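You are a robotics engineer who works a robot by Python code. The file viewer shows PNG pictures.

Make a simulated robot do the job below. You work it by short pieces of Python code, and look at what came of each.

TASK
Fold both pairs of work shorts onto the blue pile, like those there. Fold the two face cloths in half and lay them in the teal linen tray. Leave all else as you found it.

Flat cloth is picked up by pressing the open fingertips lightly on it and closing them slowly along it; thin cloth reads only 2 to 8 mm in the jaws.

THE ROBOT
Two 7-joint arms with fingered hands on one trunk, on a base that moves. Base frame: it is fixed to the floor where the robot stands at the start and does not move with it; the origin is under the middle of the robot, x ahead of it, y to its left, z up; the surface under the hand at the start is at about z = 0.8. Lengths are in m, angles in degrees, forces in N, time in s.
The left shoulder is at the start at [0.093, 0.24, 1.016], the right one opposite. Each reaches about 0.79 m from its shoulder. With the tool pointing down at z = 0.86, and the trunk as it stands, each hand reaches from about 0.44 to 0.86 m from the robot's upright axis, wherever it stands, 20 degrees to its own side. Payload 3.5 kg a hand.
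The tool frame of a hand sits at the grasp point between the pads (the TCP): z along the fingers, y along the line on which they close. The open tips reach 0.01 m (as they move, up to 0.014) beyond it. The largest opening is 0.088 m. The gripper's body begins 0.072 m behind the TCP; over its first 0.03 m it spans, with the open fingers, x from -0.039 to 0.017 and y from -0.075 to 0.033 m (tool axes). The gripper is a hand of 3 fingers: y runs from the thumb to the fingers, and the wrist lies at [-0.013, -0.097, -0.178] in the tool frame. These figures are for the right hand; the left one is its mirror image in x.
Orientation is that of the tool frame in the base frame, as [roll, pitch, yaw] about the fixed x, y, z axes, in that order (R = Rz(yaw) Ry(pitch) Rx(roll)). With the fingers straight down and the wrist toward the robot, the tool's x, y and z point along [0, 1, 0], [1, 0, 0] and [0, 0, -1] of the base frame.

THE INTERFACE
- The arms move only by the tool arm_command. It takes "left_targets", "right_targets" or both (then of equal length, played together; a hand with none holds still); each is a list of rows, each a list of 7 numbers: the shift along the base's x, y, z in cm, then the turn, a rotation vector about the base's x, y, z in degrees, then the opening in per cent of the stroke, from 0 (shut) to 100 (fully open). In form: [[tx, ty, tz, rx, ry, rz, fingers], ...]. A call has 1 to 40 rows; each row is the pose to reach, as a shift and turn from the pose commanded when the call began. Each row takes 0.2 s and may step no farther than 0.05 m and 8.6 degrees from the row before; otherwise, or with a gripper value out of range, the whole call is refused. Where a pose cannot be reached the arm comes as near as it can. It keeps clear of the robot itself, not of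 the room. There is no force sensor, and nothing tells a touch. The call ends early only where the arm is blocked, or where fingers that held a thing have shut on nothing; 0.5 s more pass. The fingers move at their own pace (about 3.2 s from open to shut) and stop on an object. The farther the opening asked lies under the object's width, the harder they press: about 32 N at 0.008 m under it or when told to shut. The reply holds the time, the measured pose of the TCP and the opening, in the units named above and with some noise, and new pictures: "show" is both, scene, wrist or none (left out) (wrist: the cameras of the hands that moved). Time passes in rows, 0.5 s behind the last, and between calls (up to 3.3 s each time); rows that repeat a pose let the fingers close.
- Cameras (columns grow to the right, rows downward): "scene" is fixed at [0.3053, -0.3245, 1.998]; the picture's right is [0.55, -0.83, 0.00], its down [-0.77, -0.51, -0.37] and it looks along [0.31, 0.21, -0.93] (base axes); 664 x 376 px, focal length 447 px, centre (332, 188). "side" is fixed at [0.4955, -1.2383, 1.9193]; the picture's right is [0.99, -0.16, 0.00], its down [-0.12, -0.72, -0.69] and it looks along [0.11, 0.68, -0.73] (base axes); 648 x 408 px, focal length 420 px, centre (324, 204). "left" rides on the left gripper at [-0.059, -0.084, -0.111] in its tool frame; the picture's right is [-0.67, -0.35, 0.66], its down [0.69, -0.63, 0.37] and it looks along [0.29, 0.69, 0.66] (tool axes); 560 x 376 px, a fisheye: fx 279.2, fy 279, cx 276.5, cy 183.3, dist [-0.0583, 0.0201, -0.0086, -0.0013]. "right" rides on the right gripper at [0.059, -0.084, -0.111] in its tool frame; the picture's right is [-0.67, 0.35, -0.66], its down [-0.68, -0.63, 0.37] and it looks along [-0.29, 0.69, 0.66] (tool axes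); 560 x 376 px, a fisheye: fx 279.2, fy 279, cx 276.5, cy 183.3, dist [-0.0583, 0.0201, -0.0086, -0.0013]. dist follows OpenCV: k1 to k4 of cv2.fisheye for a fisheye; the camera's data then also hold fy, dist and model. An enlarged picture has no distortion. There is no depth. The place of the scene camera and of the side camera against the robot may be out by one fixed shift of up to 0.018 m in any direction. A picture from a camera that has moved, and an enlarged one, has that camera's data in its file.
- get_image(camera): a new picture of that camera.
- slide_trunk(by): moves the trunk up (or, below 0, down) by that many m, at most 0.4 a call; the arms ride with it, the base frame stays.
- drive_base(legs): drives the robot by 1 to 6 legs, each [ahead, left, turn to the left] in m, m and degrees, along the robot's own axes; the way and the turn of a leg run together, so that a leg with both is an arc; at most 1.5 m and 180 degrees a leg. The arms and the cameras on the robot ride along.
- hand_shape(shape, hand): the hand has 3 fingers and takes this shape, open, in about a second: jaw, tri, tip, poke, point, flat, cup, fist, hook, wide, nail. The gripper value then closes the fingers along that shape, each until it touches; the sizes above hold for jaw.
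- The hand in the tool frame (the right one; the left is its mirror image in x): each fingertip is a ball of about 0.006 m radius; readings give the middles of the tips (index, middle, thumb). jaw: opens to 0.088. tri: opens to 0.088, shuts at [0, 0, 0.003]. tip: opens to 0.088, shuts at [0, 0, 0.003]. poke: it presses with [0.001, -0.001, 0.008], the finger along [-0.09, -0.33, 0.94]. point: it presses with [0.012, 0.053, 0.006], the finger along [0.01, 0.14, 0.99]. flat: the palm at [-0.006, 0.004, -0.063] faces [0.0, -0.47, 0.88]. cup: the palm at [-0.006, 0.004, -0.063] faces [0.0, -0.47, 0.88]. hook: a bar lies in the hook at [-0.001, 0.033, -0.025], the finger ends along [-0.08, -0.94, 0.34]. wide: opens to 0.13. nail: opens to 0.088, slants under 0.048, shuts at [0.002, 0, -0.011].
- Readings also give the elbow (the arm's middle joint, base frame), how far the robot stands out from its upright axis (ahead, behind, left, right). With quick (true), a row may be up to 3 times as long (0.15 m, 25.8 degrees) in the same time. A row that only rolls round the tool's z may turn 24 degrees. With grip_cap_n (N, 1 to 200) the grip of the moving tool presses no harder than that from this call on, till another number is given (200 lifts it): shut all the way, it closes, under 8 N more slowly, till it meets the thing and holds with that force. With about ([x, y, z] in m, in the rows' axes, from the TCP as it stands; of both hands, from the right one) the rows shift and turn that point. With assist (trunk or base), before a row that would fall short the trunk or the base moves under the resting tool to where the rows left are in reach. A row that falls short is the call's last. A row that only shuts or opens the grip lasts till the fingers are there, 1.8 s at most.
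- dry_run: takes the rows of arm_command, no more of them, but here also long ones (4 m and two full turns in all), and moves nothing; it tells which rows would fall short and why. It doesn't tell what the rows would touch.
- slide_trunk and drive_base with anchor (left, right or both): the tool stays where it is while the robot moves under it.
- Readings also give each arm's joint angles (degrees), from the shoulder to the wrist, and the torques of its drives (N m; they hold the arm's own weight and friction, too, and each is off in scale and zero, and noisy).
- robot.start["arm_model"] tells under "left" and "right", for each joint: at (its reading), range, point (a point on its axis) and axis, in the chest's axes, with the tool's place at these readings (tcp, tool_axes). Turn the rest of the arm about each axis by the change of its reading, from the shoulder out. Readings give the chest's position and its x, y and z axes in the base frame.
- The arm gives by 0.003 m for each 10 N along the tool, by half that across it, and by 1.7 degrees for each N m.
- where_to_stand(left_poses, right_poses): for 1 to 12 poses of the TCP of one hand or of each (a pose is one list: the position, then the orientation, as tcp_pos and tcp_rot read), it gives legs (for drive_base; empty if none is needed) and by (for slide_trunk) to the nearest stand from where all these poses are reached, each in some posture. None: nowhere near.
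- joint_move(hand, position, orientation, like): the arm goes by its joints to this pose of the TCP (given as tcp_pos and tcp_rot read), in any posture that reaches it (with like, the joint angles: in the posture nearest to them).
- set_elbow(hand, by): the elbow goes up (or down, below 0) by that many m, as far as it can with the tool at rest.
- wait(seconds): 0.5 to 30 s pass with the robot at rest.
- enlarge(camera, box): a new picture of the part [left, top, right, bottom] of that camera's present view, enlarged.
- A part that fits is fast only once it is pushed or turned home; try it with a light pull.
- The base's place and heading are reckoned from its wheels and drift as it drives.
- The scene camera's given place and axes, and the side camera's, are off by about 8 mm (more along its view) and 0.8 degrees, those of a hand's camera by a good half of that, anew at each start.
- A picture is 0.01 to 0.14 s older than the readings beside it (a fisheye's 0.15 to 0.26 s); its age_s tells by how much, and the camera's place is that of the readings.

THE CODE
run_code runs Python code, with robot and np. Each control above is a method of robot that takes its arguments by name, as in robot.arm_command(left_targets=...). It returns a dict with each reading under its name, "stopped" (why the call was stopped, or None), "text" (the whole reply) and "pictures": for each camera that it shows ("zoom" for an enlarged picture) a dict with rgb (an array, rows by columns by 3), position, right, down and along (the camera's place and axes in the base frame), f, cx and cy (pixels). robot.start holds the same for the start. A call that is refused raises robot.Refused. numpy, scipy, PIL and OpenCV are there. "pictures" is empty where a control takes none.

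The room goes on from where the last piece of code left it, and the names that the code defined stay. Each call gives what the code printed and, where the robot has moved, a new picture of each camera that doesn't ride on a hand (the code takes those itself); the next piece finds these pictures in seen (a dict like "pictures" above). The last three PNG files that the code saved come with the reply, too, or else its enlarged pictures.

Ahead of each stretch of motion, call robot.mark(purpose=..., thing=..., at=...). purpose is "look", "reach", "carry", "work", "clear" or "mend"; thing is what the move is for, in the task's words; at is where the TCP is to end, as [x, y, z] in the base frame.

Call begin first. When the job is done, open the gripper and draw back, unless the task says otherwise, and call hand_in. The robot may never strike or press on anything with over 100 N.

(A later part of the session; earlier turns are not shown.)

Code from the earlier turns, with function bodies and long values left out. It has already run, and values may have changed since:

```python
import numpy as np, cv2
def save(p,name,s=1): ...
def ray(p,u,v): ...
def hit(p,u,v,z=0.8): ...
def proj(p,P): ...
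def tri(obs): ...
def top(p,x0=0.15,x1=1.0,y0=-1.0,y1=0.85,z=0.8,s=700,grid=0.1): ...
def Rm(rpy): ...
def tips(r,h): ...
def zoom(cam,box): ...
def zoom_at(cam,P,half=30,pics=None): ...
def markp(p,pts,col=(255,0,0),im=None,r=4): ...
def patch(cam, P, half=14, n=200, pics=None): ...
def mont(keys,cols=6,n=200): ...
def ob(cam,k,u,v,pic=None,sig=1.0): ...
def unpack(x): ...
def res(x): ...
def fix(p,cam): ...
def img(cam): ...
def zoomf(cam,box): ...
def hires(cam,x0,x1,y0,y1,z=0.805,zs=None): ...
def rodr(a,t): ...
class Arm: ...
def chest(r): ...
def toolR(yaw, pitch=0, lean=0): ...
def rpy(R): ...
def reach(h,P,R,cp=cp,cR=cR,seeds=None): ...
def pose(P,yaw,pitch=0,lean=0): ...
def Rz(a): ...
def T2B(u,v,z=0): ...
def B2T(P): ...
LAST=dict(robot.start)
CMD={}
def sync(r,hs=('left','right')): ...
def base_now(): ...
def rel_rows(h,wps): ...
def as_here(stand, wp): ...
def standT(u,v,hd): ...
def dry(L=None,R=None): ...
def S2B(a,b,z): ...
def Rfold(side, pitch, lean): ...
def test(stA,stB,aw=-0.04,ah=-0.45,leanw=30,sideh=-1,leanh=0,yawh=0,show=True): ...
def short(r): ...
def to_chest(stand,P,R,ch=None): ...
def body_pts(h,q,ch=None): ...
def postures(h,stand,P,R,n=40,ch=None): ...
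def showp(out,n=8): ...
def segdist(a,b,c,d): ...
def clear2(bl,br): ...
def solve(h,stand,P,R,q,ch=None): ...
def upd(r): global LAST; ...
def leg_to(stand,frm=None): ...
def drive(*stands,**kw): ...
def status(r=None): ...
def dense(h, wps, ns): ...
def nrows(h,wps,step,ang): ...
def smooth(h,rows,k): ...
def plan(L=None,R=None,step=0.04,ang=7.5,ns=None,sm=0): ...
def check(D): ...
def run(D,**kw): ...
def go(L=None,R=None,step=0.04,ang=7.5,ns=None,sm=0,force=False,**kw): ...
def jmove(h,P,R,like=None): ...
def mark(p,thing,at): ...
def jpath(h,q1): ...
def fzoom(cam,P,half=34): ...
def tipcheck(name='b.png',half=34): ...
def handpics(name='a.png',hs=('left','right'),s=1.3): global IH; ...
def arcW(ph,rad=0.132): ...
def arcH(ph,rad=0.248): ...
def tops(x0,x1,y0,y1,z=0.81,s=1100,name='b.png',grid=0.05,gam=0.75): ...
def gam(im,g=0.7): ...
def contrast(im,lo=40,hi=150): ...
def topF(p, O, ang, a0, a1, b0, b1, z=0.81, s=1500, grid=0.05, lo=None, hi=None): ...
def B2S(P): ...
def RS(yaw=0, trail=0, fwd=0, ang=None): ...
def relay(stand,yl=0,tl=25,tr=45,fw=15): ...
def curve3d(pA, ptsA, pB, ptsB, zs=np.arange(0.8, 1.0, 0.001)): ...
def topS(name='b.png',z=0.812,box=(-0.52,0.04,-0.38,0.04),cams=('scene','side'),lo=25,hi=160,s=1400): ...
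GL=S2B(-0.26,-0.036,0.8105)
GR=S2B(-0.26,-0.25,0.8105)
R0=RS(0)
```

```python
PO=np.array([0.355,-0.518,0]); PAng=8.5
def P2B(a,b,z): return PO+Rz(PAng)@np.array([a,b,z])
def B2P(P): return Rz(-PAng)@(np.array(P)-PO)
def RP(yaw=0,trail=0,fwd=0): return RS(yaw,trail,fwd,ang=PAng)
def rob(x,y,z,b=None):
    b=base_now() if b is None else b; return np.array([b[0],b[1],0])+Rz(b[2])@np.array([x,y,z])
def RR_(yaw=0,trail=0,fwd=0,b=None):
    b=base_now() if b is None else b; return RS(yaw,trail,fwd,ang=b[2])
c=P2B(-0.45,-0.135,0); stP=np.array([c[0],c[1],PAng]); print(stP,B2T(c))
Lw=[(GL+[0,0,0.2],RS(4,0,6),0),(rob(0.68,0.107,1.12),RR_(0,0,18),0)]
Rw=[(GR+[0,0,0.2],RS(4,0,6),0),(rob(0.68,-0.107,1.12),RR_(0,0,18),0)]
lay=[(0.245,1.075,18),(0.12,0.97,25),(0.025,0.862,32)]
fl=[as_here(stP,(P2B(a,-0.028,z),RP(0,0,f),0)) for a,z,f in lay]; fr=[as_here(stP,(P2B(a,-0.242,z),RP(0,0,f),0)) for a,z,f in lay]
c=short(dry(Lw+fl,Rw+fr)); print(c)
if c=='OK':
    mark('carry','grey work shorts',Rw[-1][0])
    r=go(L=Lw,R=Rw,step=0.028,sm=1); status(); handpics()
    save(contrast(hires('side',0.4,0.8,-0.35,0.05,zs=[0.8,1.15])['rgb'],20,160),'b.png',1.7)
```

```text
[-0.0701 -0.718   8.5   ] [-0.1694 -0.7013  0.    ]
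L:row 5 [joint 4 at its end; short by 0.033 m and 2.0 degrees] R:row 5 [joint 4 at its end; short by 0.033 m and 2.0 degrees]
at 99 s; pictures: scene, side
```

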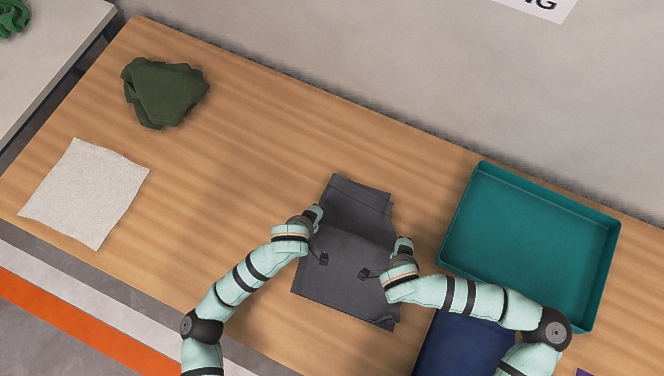

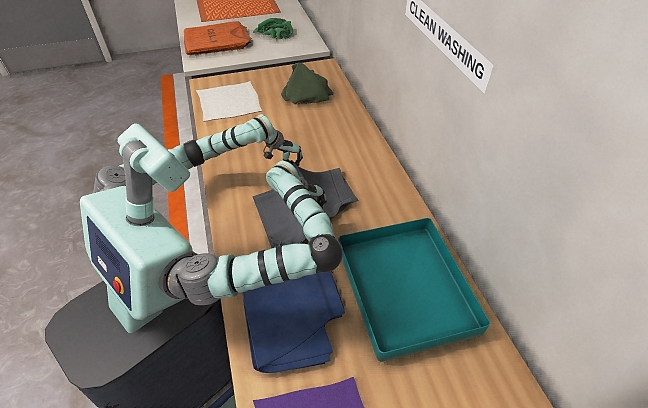

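```python
c=P2B(-0.52,-0.135,0); stP=np.array([c[0],c[1],PAng])
Lw=[(GL+[0,0,0.2],RS(4,0,8),0),(rob(0.72,0.107,1.12),RR_(0,0,24),0)]
Rw=[(GR+[0,0,0.2],RS(4,0,8),0),(rob(0.72,-0.107,1.12),RR_(0,0,24),0)]
lay=[(0.25,1.075,27),(0.12,0.97,30),(0.02,0.862,32),(0.0,0.93,25)]
fl=[as_here(stP,(P2B(a,-0.028,z),RP(0,0,f),0)) for a,z,f in lay]; fr=[as_here(stP,(P2B(a,-0.242,z),RP(0,0,f),0)) for a,z,f in lay]
c=short(dry(Lw+fl,Rw+fr)); print(c)
if c=='OK':
    mark('carry','grey work shorts',Rw[-1][0])
    r=go(L=Lw,R=Rw,step=0.028,sm=1); status(); handpics()
    save(contrast(hires('side',0.4,0.8,-0.35,0.05,zs=[0.8,1.15])['rgb'],20,160),'b.png',1.7)
```

```text
OK
left [0.5538, -0.0021, 1.1199] err [ 0.4  1.6 -0.1] w 0.0042 q [103.5, 37.6, -29.2, 78.3, 66.7, -109.5, 74.2] elb [0.204, -0.033, 1.056]
right [0.6798, -0.1763, 1.1201] err [-0.6 -0.3  0.1] w 0.0029 q [115.4, 48.3, -55.2, 78.3, 78.4, -95.1, 80.9] elb [0.553, -0.542, 1.118]
chest [0.0933, -0.4791, 1.0232] t 102.0
at 103 s; pictures: scene, side, a.png, b.png
```

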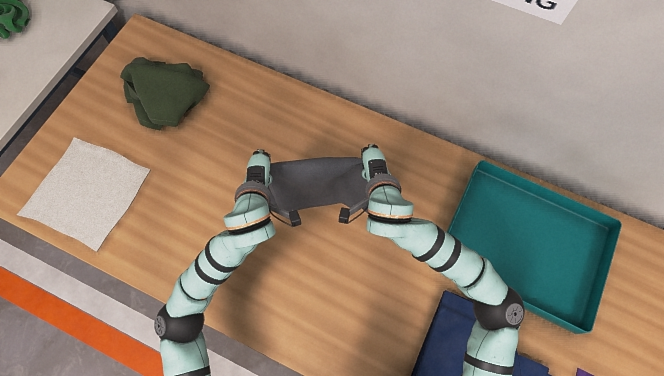

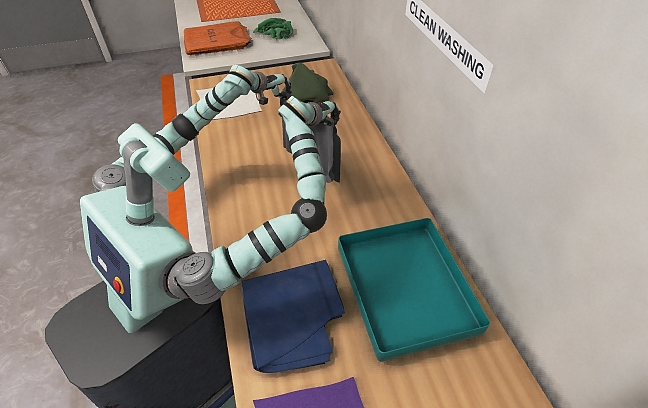

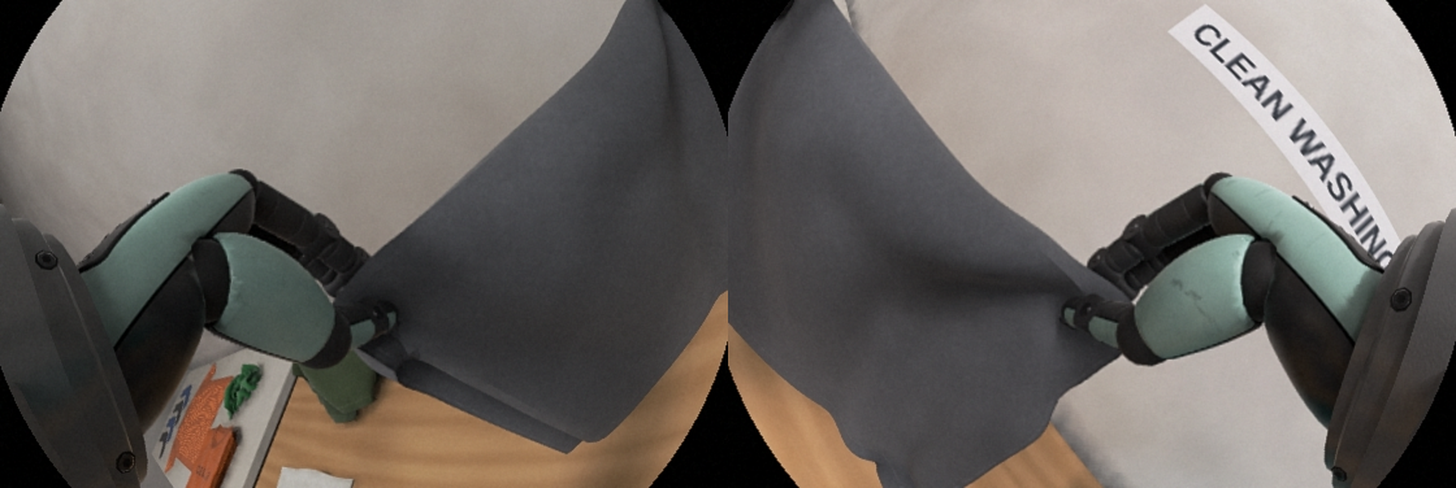

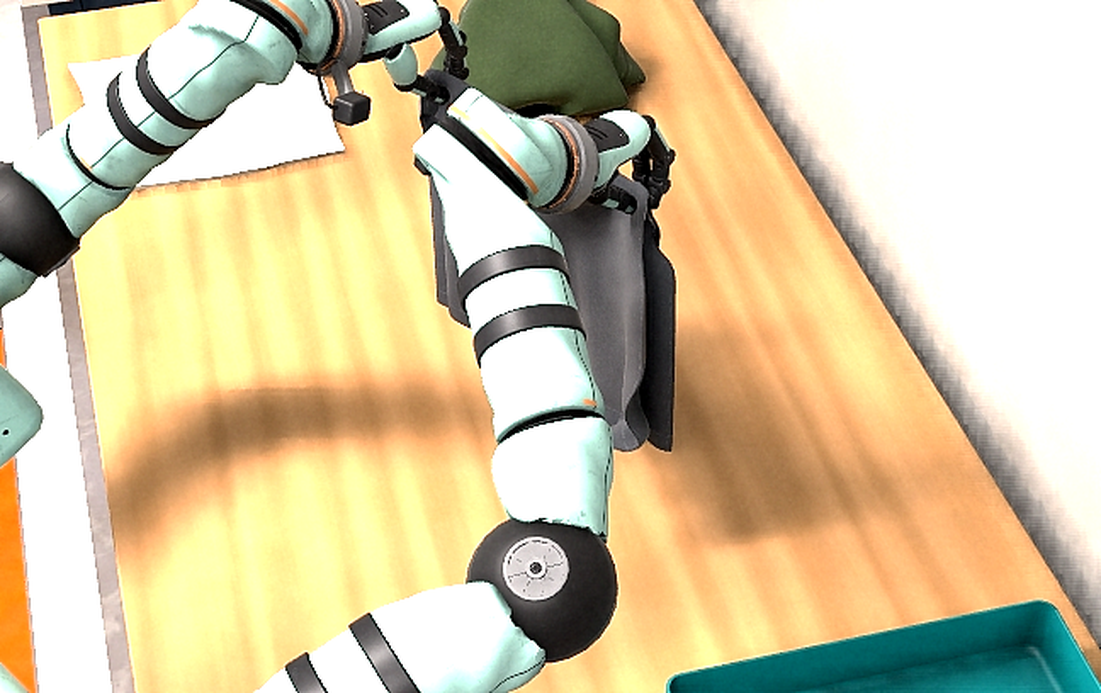

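```python
z1=fzoom('side',[0.69,-0.2,1.0],50); save(contrast(z1['rgb'],10,130),'a.png',1.8)
z2=zoom('right',[0,150,330,376]); save(contrast(z2['rgb'],20,140),'b.png',1.5)
z3=fzoom('scene',[0.62,-0.1,1.05],45); save(contrast(z3['rgb'],10,130),'c.png',1.8)
print(LAST['right_fingertips'],LAST['left_fingertips'])
```

```text
[[0.0043, 0.0101, 0.0037], [-0.009, 0.0073, 0.0033], [0.0039, -0.0048, 0.0009]] [[-0.0046, 0.0084, 0.0041], [0.0057, 0.0074, 0.0028], [-0.0024, -0.0061, 0.0021]]
at 106 s; pictures: a.png, b.png, c.png
```

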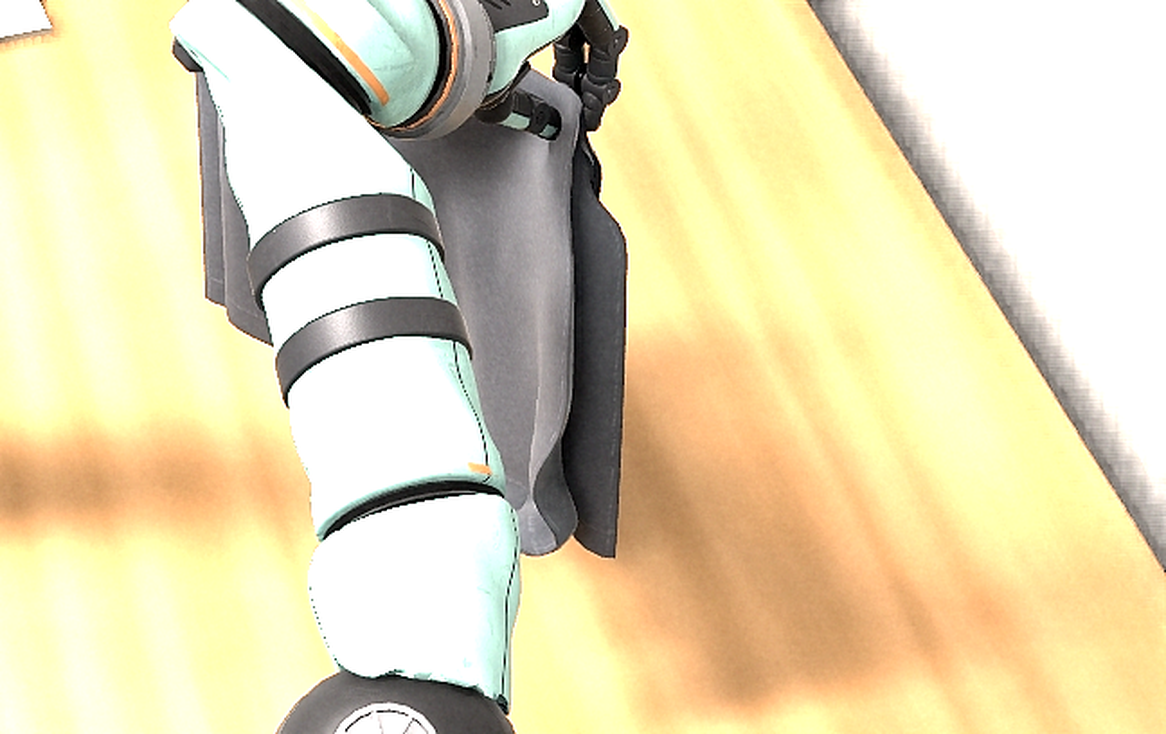

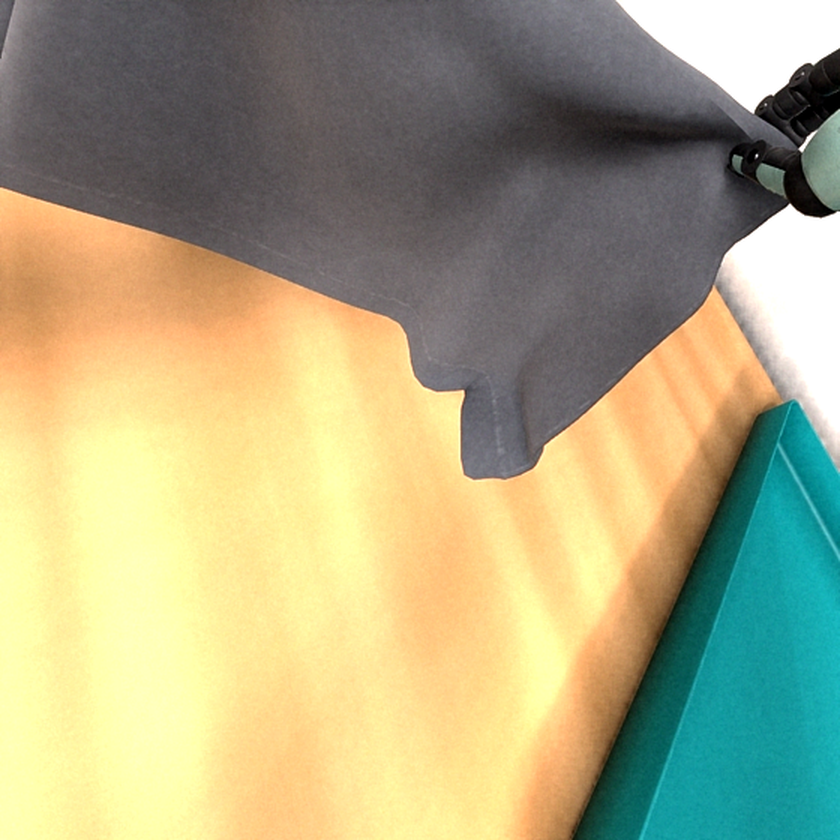

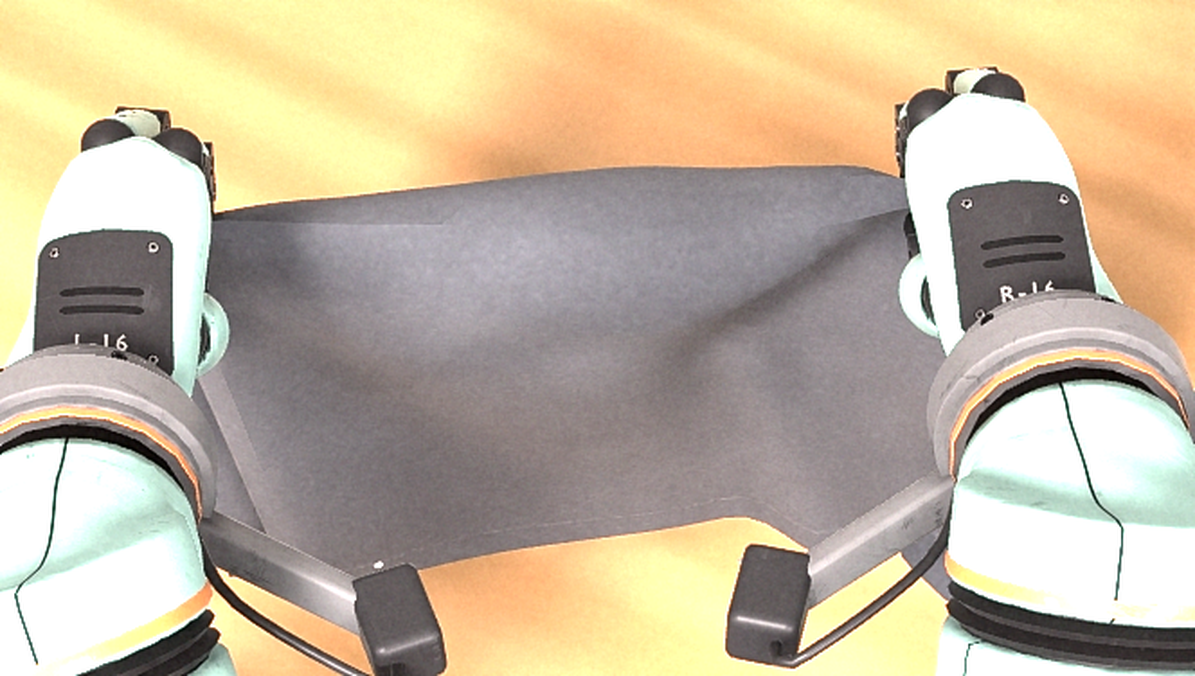

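```python
mark('carry','grey work shorts',P2B(0.2,-0.135,1.12))
r=drive(stP); status(); handpics()
for h in('left','right'): print(B2P(CMD[h][0]))
zA=hires('side',0.33,0.7,-0.85,-0.45,zs=[0.8,1.15]); save(contrast(zA['rgb'],10,150),'b.png',1.8)
tipcheck('c.png')
```

```text
base [-0.1396, -0.7235, 8.1] t 108.6
left [0.5615, -0.5128, 1.1193] err [0. 0. 0.] w 0.0038 q [103.4, 37.6, -29.3, 78.4, 66.5, -109.2, 74.2] elb [0.238, -0.375, 1.055]
right [0.59, -0.7257, 1.1198] err [0. 0. 0.] w 0.0029 q [115.2, 48.4, -55.1, 78.5, 78.1, -94.9, 81.1] elb [0.305, -0.989, 1.118]
chest [-0.0703, -0.7151, 1.0232] t 108.6
[ 0.205  -0.0254  1.1193]
[ 0.2017 -0.2402  1.1198]
at 110 s; pictures: scene, side, a.png, b.png, c.png
```

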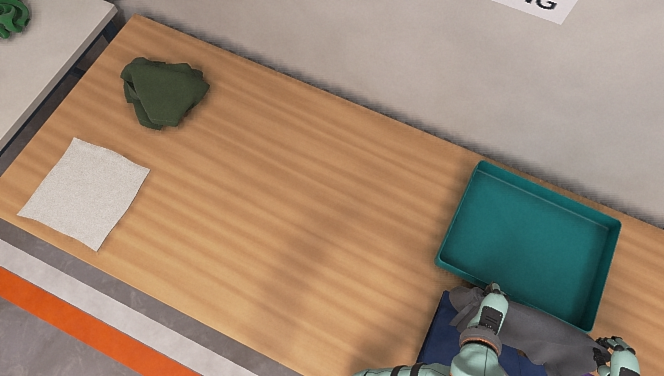

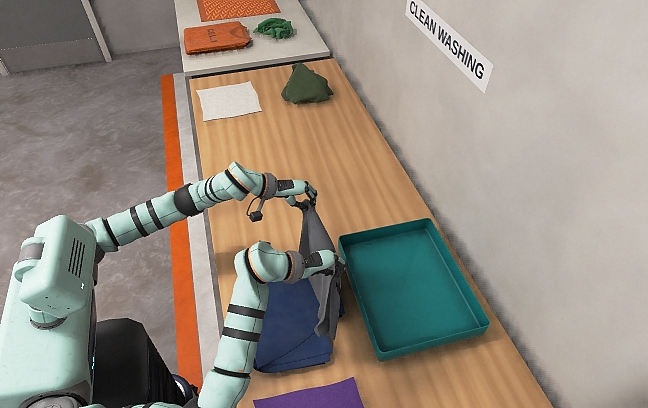

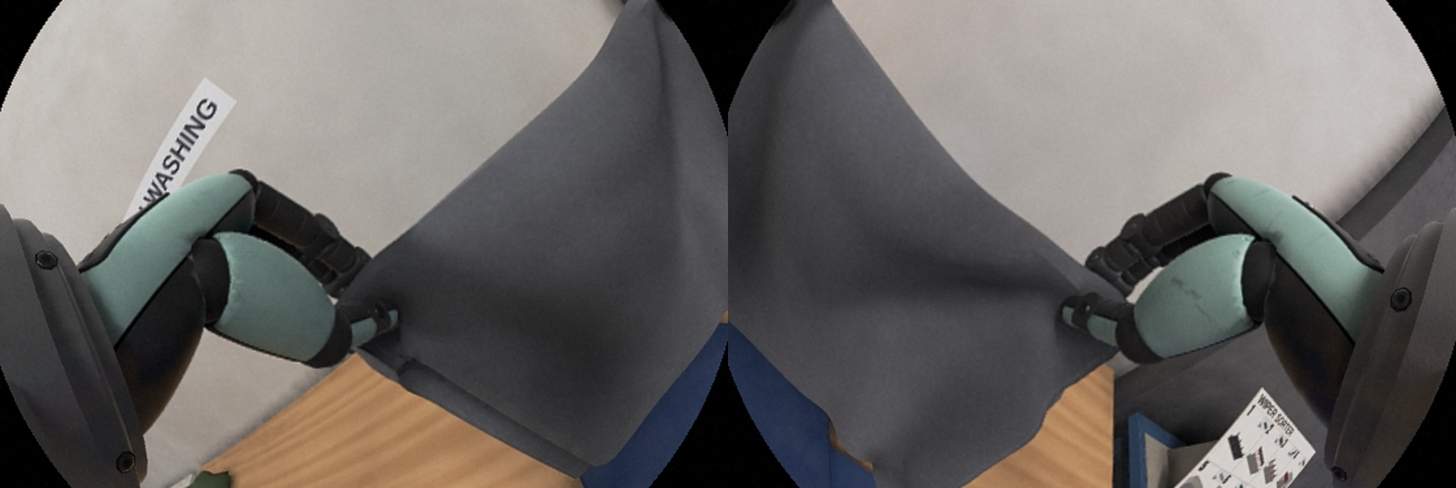

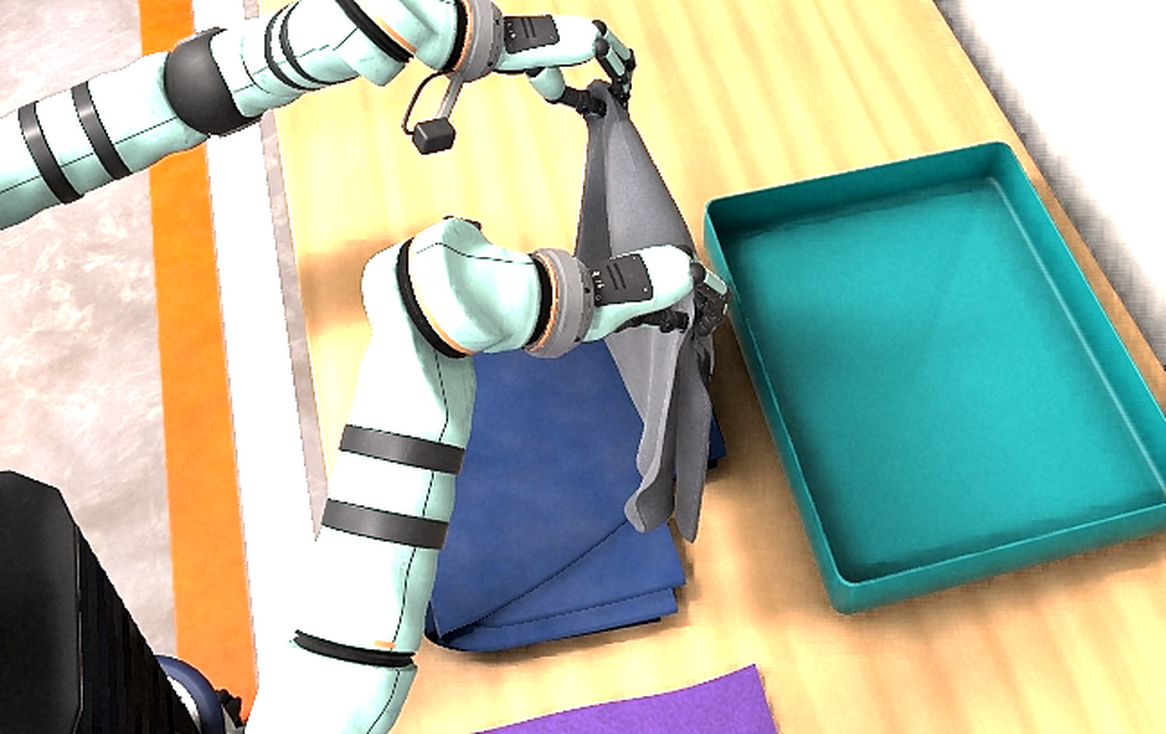

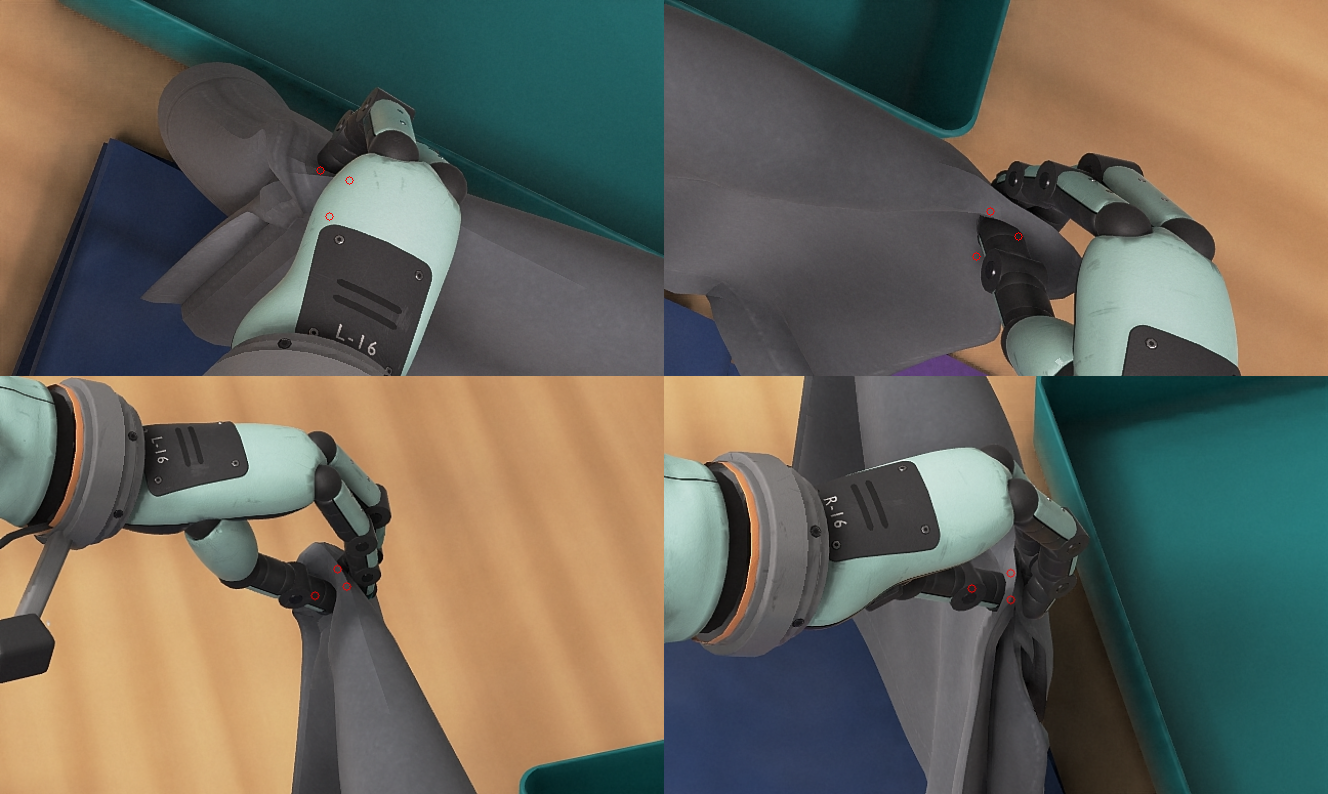

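```python
lay=[(0.198,1.045,25),(0.168,1.0,27),(0.113,0.95,30),(0.062,0.902,32),(0.024,0.866,33)]
Lw=[(P2B(a,-0.026,z),RP(0,0,f),0) for a,z,f in lay]; Rw=[(P2B(a,-0.241,z),RP(0,0,f),0) for a,z,f in lay]
mark('carry','grey work shorts onto the blue pile',Rw[-1][0])
r=go(L=Lw,R=Rw,ns=[3,3,3,3,3],sm=1); status(); handpics()
zA=hires('side',0.33,0.7,-0.85,-0.45,zs=[0.8,0.95]); save(contrast(zA['rgb'],10,150),'b.png',1.8)
zB=zoomf('scene',[400,270,600,376]); save(contrast(zB['rgb'],10,150),'c.png',1.6)
```

```text
left [0.3813, -0.5402, 0.8665] err [-1.3 -0.   0.5] w 0.0038 q [56.8, 41.9, -42.9, 136.6, 36.6, -121.1, 106.1] elb [0.13, -0.302, 0.849]
right [0.4138, -0.7535, 0.8658] err [-0.6 -0.7 -0.2] w 0.0029 q [79.6, 56.2, -67.8, 136.8, 46.4, -118.8, 130.8] elb [0.281, -1.077, 0.964]
chest [-0.0723, -0.7154, 1.0244] t 114.3
at 114 s; pictures: scene, side, a.png, b.png, c.png
```

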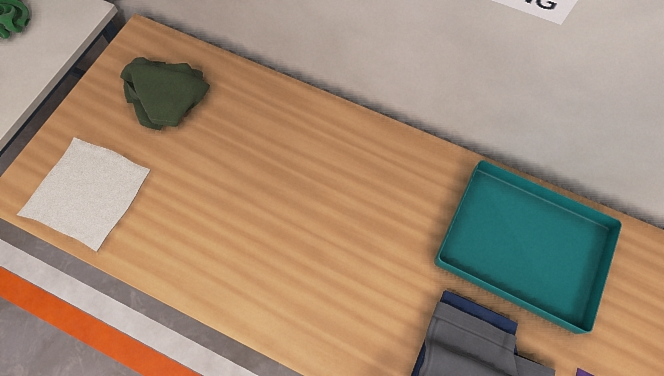

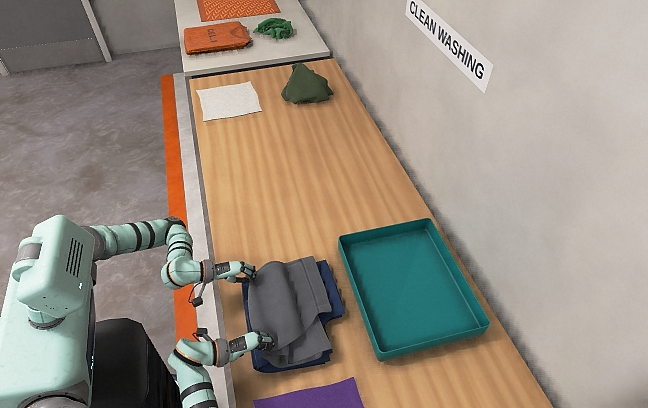

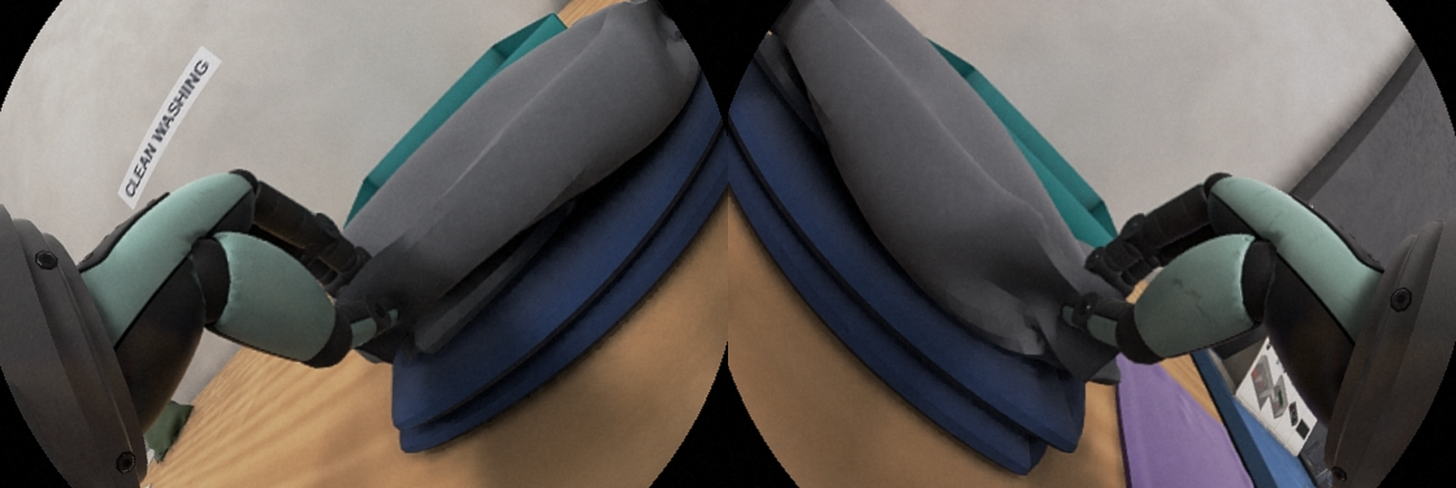

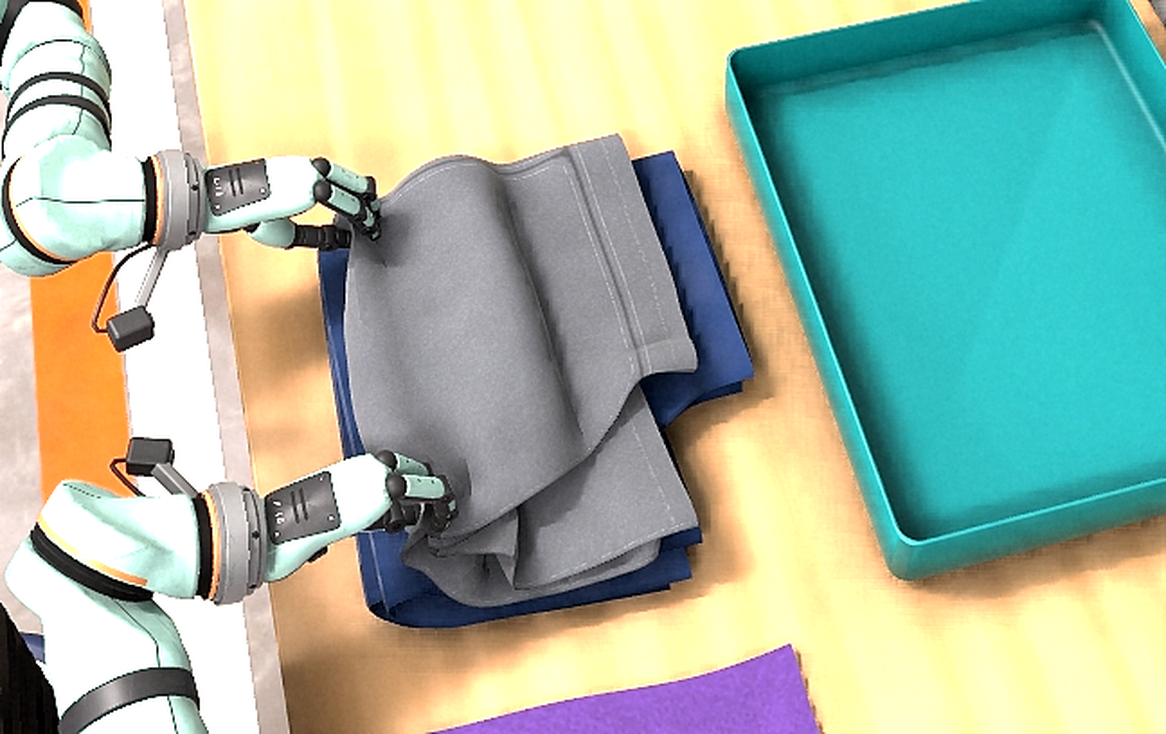

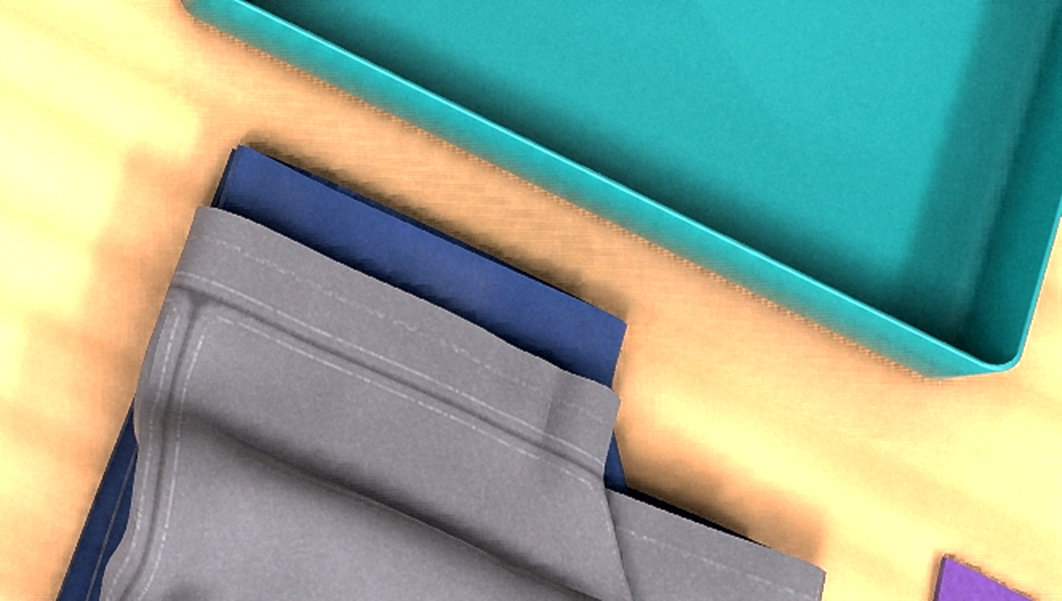

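```python
z1=fzoom('side',P2B(0.08,-0.26,0.85),34); save(contrast(z1['rgb'],10,150),'a.png',1.8)
save(contrast(zoom('right',[190,170,350,330])['rgb'],10,130),'b.png',1.4)
for nm,u,v,z in(('waistL',618,135,0.845),('waistR',697,365,0.845),('hem in',697,527,0.833),('hem out',660,545,0.828),('humpL',450,157,0.875),('pleat',515,590,0.835)): print(nm,B2P(hit(zA,u/1.8,v/1.8,z)))
for nm,a,b_ in (('waistL',(618,135),(200,207)),('waistR',(697,365),(620,395)),('hem',(697,527),(826,571))):
    X,e=tri([(zA,a[0]/1.8,a[1]/1.8),(zB,b_[0]/1.6,b_[1]/1.6)]); print(nm,B2P(X),e[0])
```

```text
waistL [0.227  0.0094 0.845 ]
waistR [ 0.2256 -0.1862  0.845 ]
hem in [ 0.1934 -0.2873  0.833 ]
hem out [ 0.1683 -0.2896  0.828 ]
humpL [0.1023 0.0048 0.875 ]
pleat [ 0.0742 -0.2936  0.835 ]
waistL [0.2266 0.0096 0.8445] 0.0005223648447726358
waistR [ 0.2248 -0.1905  0.8536] 0.0007486324338174373
hem [ 0.1914 -0.295   0.8517] 0.0008755683697285587
at 114 s; pictures: a.png, b.png
```

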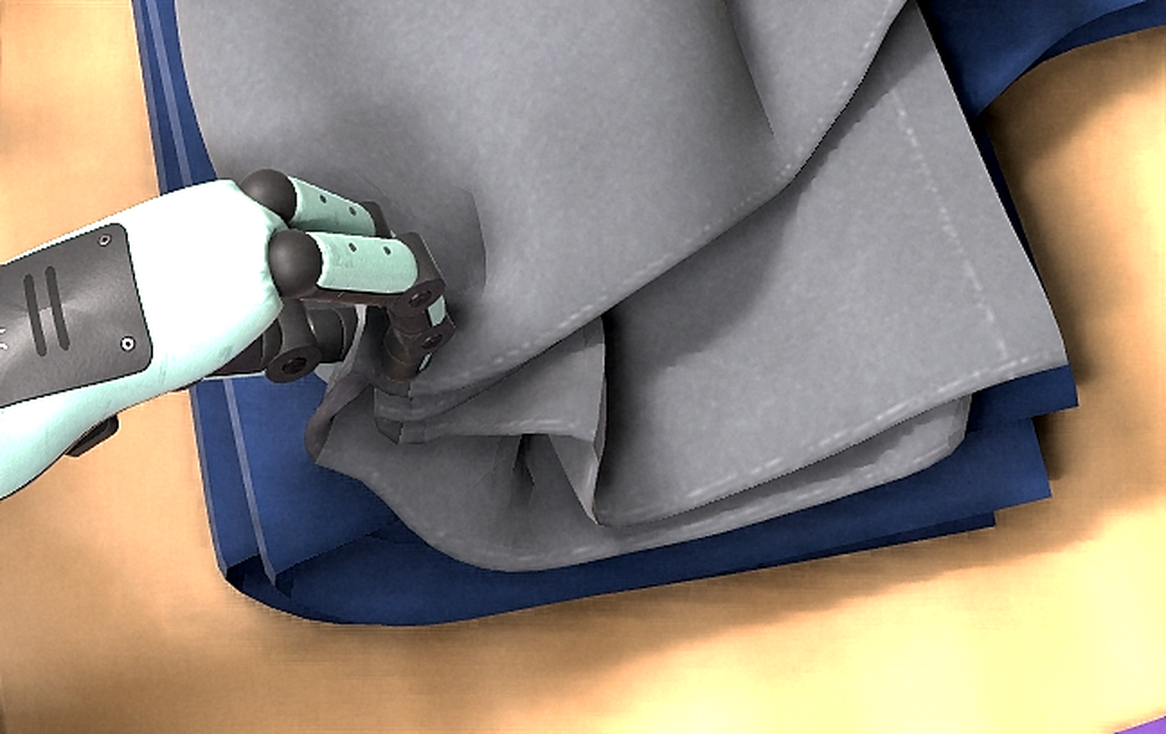

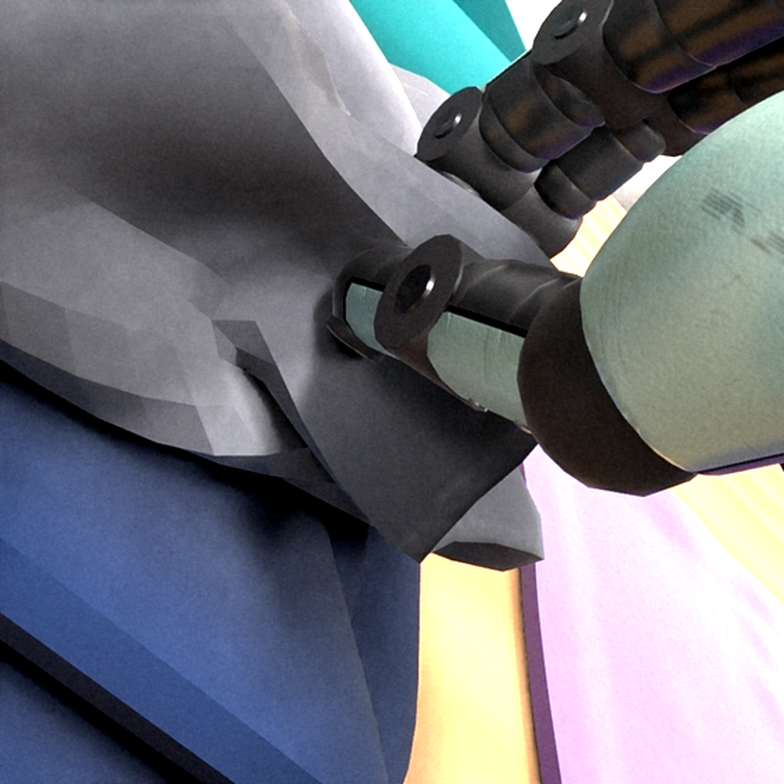

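```python
lay=[(0.06,0.935,32),(0.14,1.03,29),(0.2,1.10,28),(0.248,1.105,29),(0.243,1.062,29),(0.2,1.02,29),(0.135,0.966,30),(0.072,0.915,30),(0.014,0.874,29)]
Lw=[(P2B(a,-0.03,z),RP(0,0,f),0) for a,z,f in lay]; Rw=[(P2B(a,-0.246,z),RP(0,0,f),0) for a,z,f in lay]
mark('mend','grey work shorts onto the blue pile',Rw[-1][0])
r=go(L=Lw,R=Rw,ns=[3,4,3,3,3,3,3,3,3],sm=1); status(); handpics()
zA=hires('side',0.33,0.7,-0.85,-0.45,zs=[0.8,0.95]); save(contrast(zA['rgb'],10,150),'b.png',1.8)
zB=zoomf('scene',[400,270,600,376]); save(contrast(zB['rgb'],10,150),'c.png',1.6)
```

```text
left [0.3727, -0.5461, 0.874] err [-0.6 -0.5  0. ] w 0.0038 q [56.3, 36.6, -37.3, 137.7, 45.0, -129.7, 105.0] elb [0.136, -0.323, 0.833]
right [0.4054, -0.7604, 0.8736] err [ 0.2 -1.2 -0.4] w 0.0029 q [79.9, 57.6, -63.4, 138.9, 54.9, -120.8, 130.0] elb [0.28, -1.082, 0.968]
chest [-0.0711, -0.7154, 1.0226] t 120.9
at 121 s; pictures: scene, side, a.png, b.png, c.png
```

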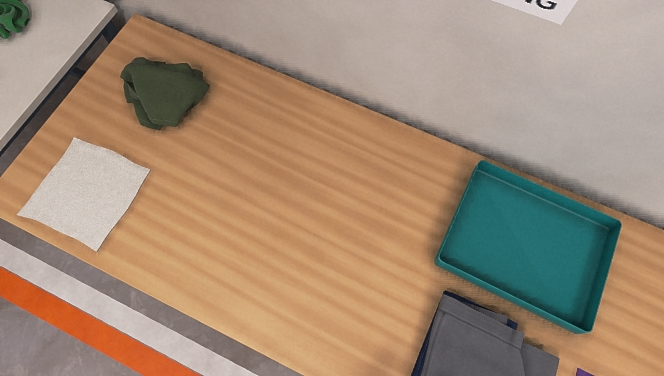

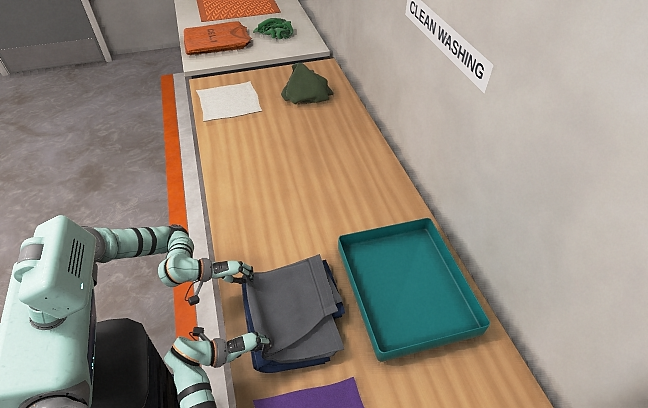

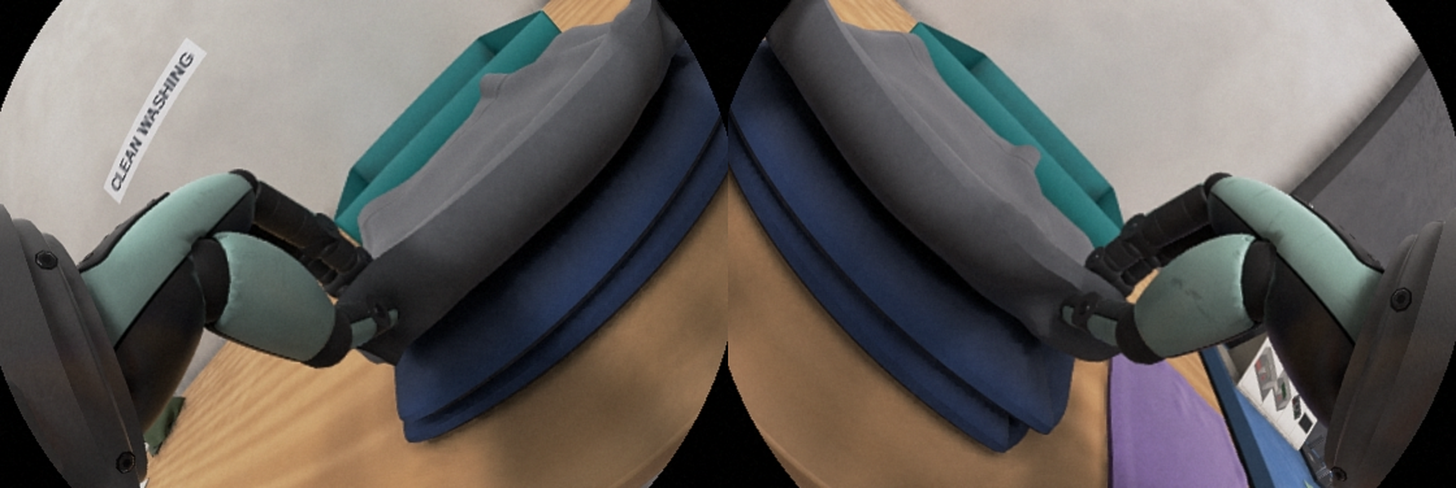

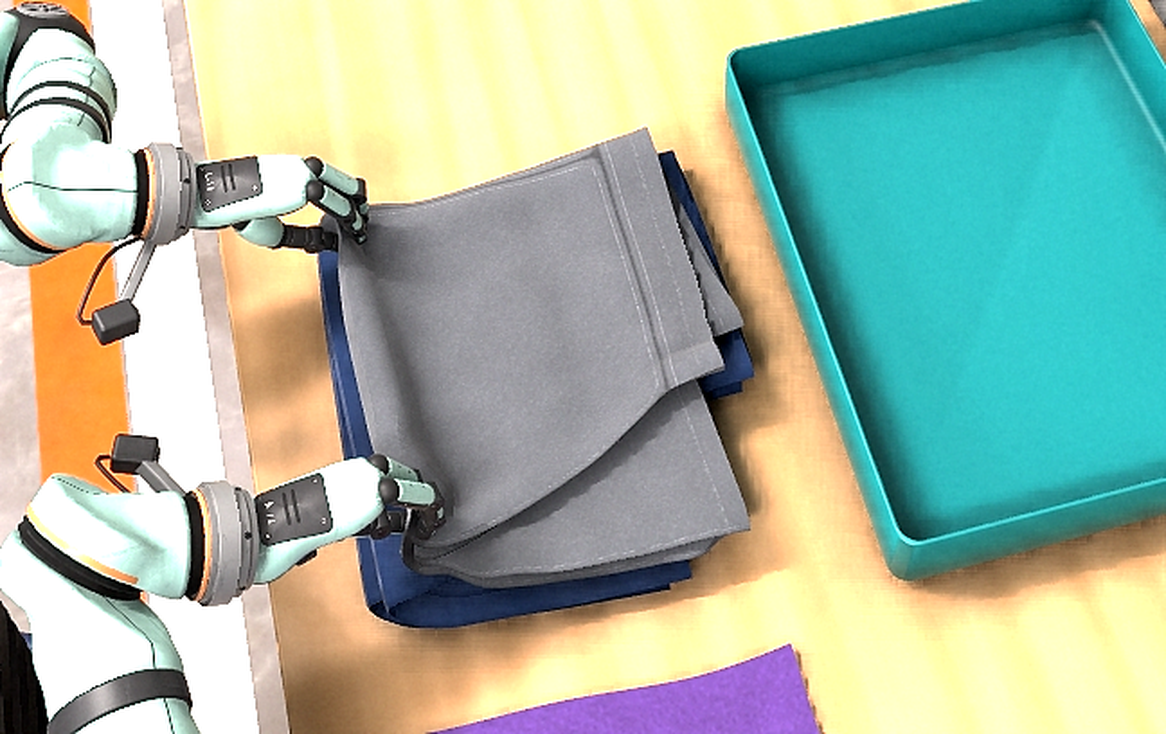

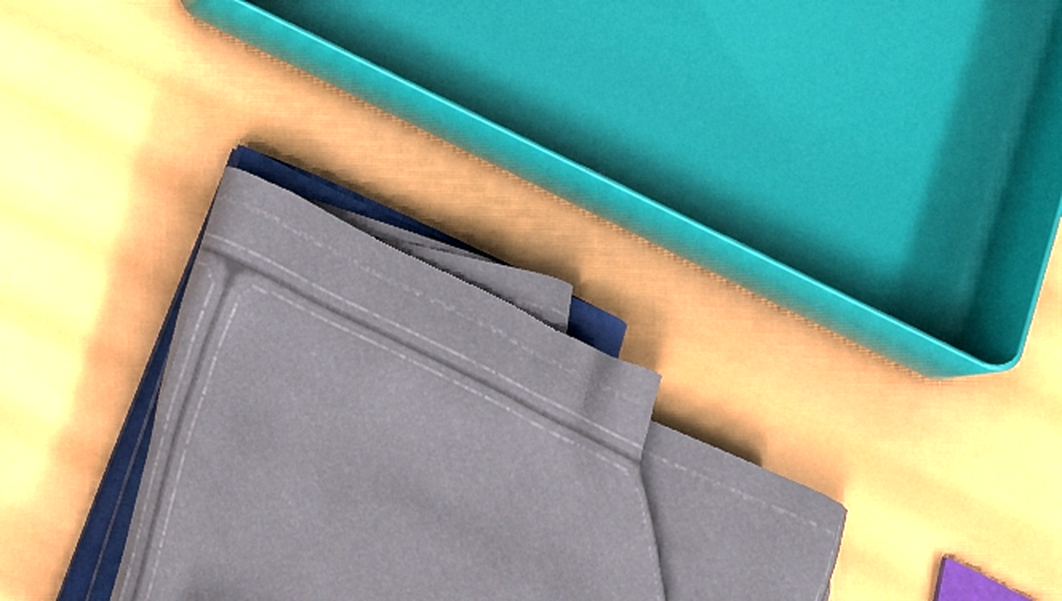

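```python
seq=[(0.008,0.868,27,0),(0.008,0.869,25,60),(0.008,0.869,25,60),(-0.005,0.90,20,65),(0.03,1.0,12,80)]
Lw=[(P2B(a,-0.03,z),RP(0,0,f),g) for a,z,f,g in seq]; Rw=[(P2B(a,-0.246,z),RP(0,0,f),g) for a,z,f,g in seq]
Lw[-1]=(P2B(0.03,0.03,1.04),RP(-15,0,10),80); Rw[-1]=(P2B(0.03,-0.30,1.04),RP(15,0,10),80)
mark('clear','grey work shorts',Rw[-1][0])
r=go(L=Lw,R=Rw,ns=[2,5,4,2,5]); status(); handpics()
zA=hires('side',0.33,0.7,-0.85,-0.45,zs=[0.8,0.95]); save(contrast(zA['rgb'],10,150),'b.png',1.8)
```

```text
left [0.3789, -0.4851, 1.041] err [-1.3 -1.2  1. ] w 0.0698 q [84.2, 53.7, -16.4, 119.0, 113.6, -140.2, 97.6] elb [0.18, -0.277, 0.999]
right [0.4284, -0.8116, 1.0398] err [-0.6 -1.3 -0.2] w 0.0691 q [95.9, 71.6, -38.3, 119.1, 106.5, -107.9, 85.4] elb [0.257, -1.119, 1.075]
chest [-0.072, -0.7156, 1.0239] t 125.0
at 125 s; pictures: scene, side, a.png, b.png
```

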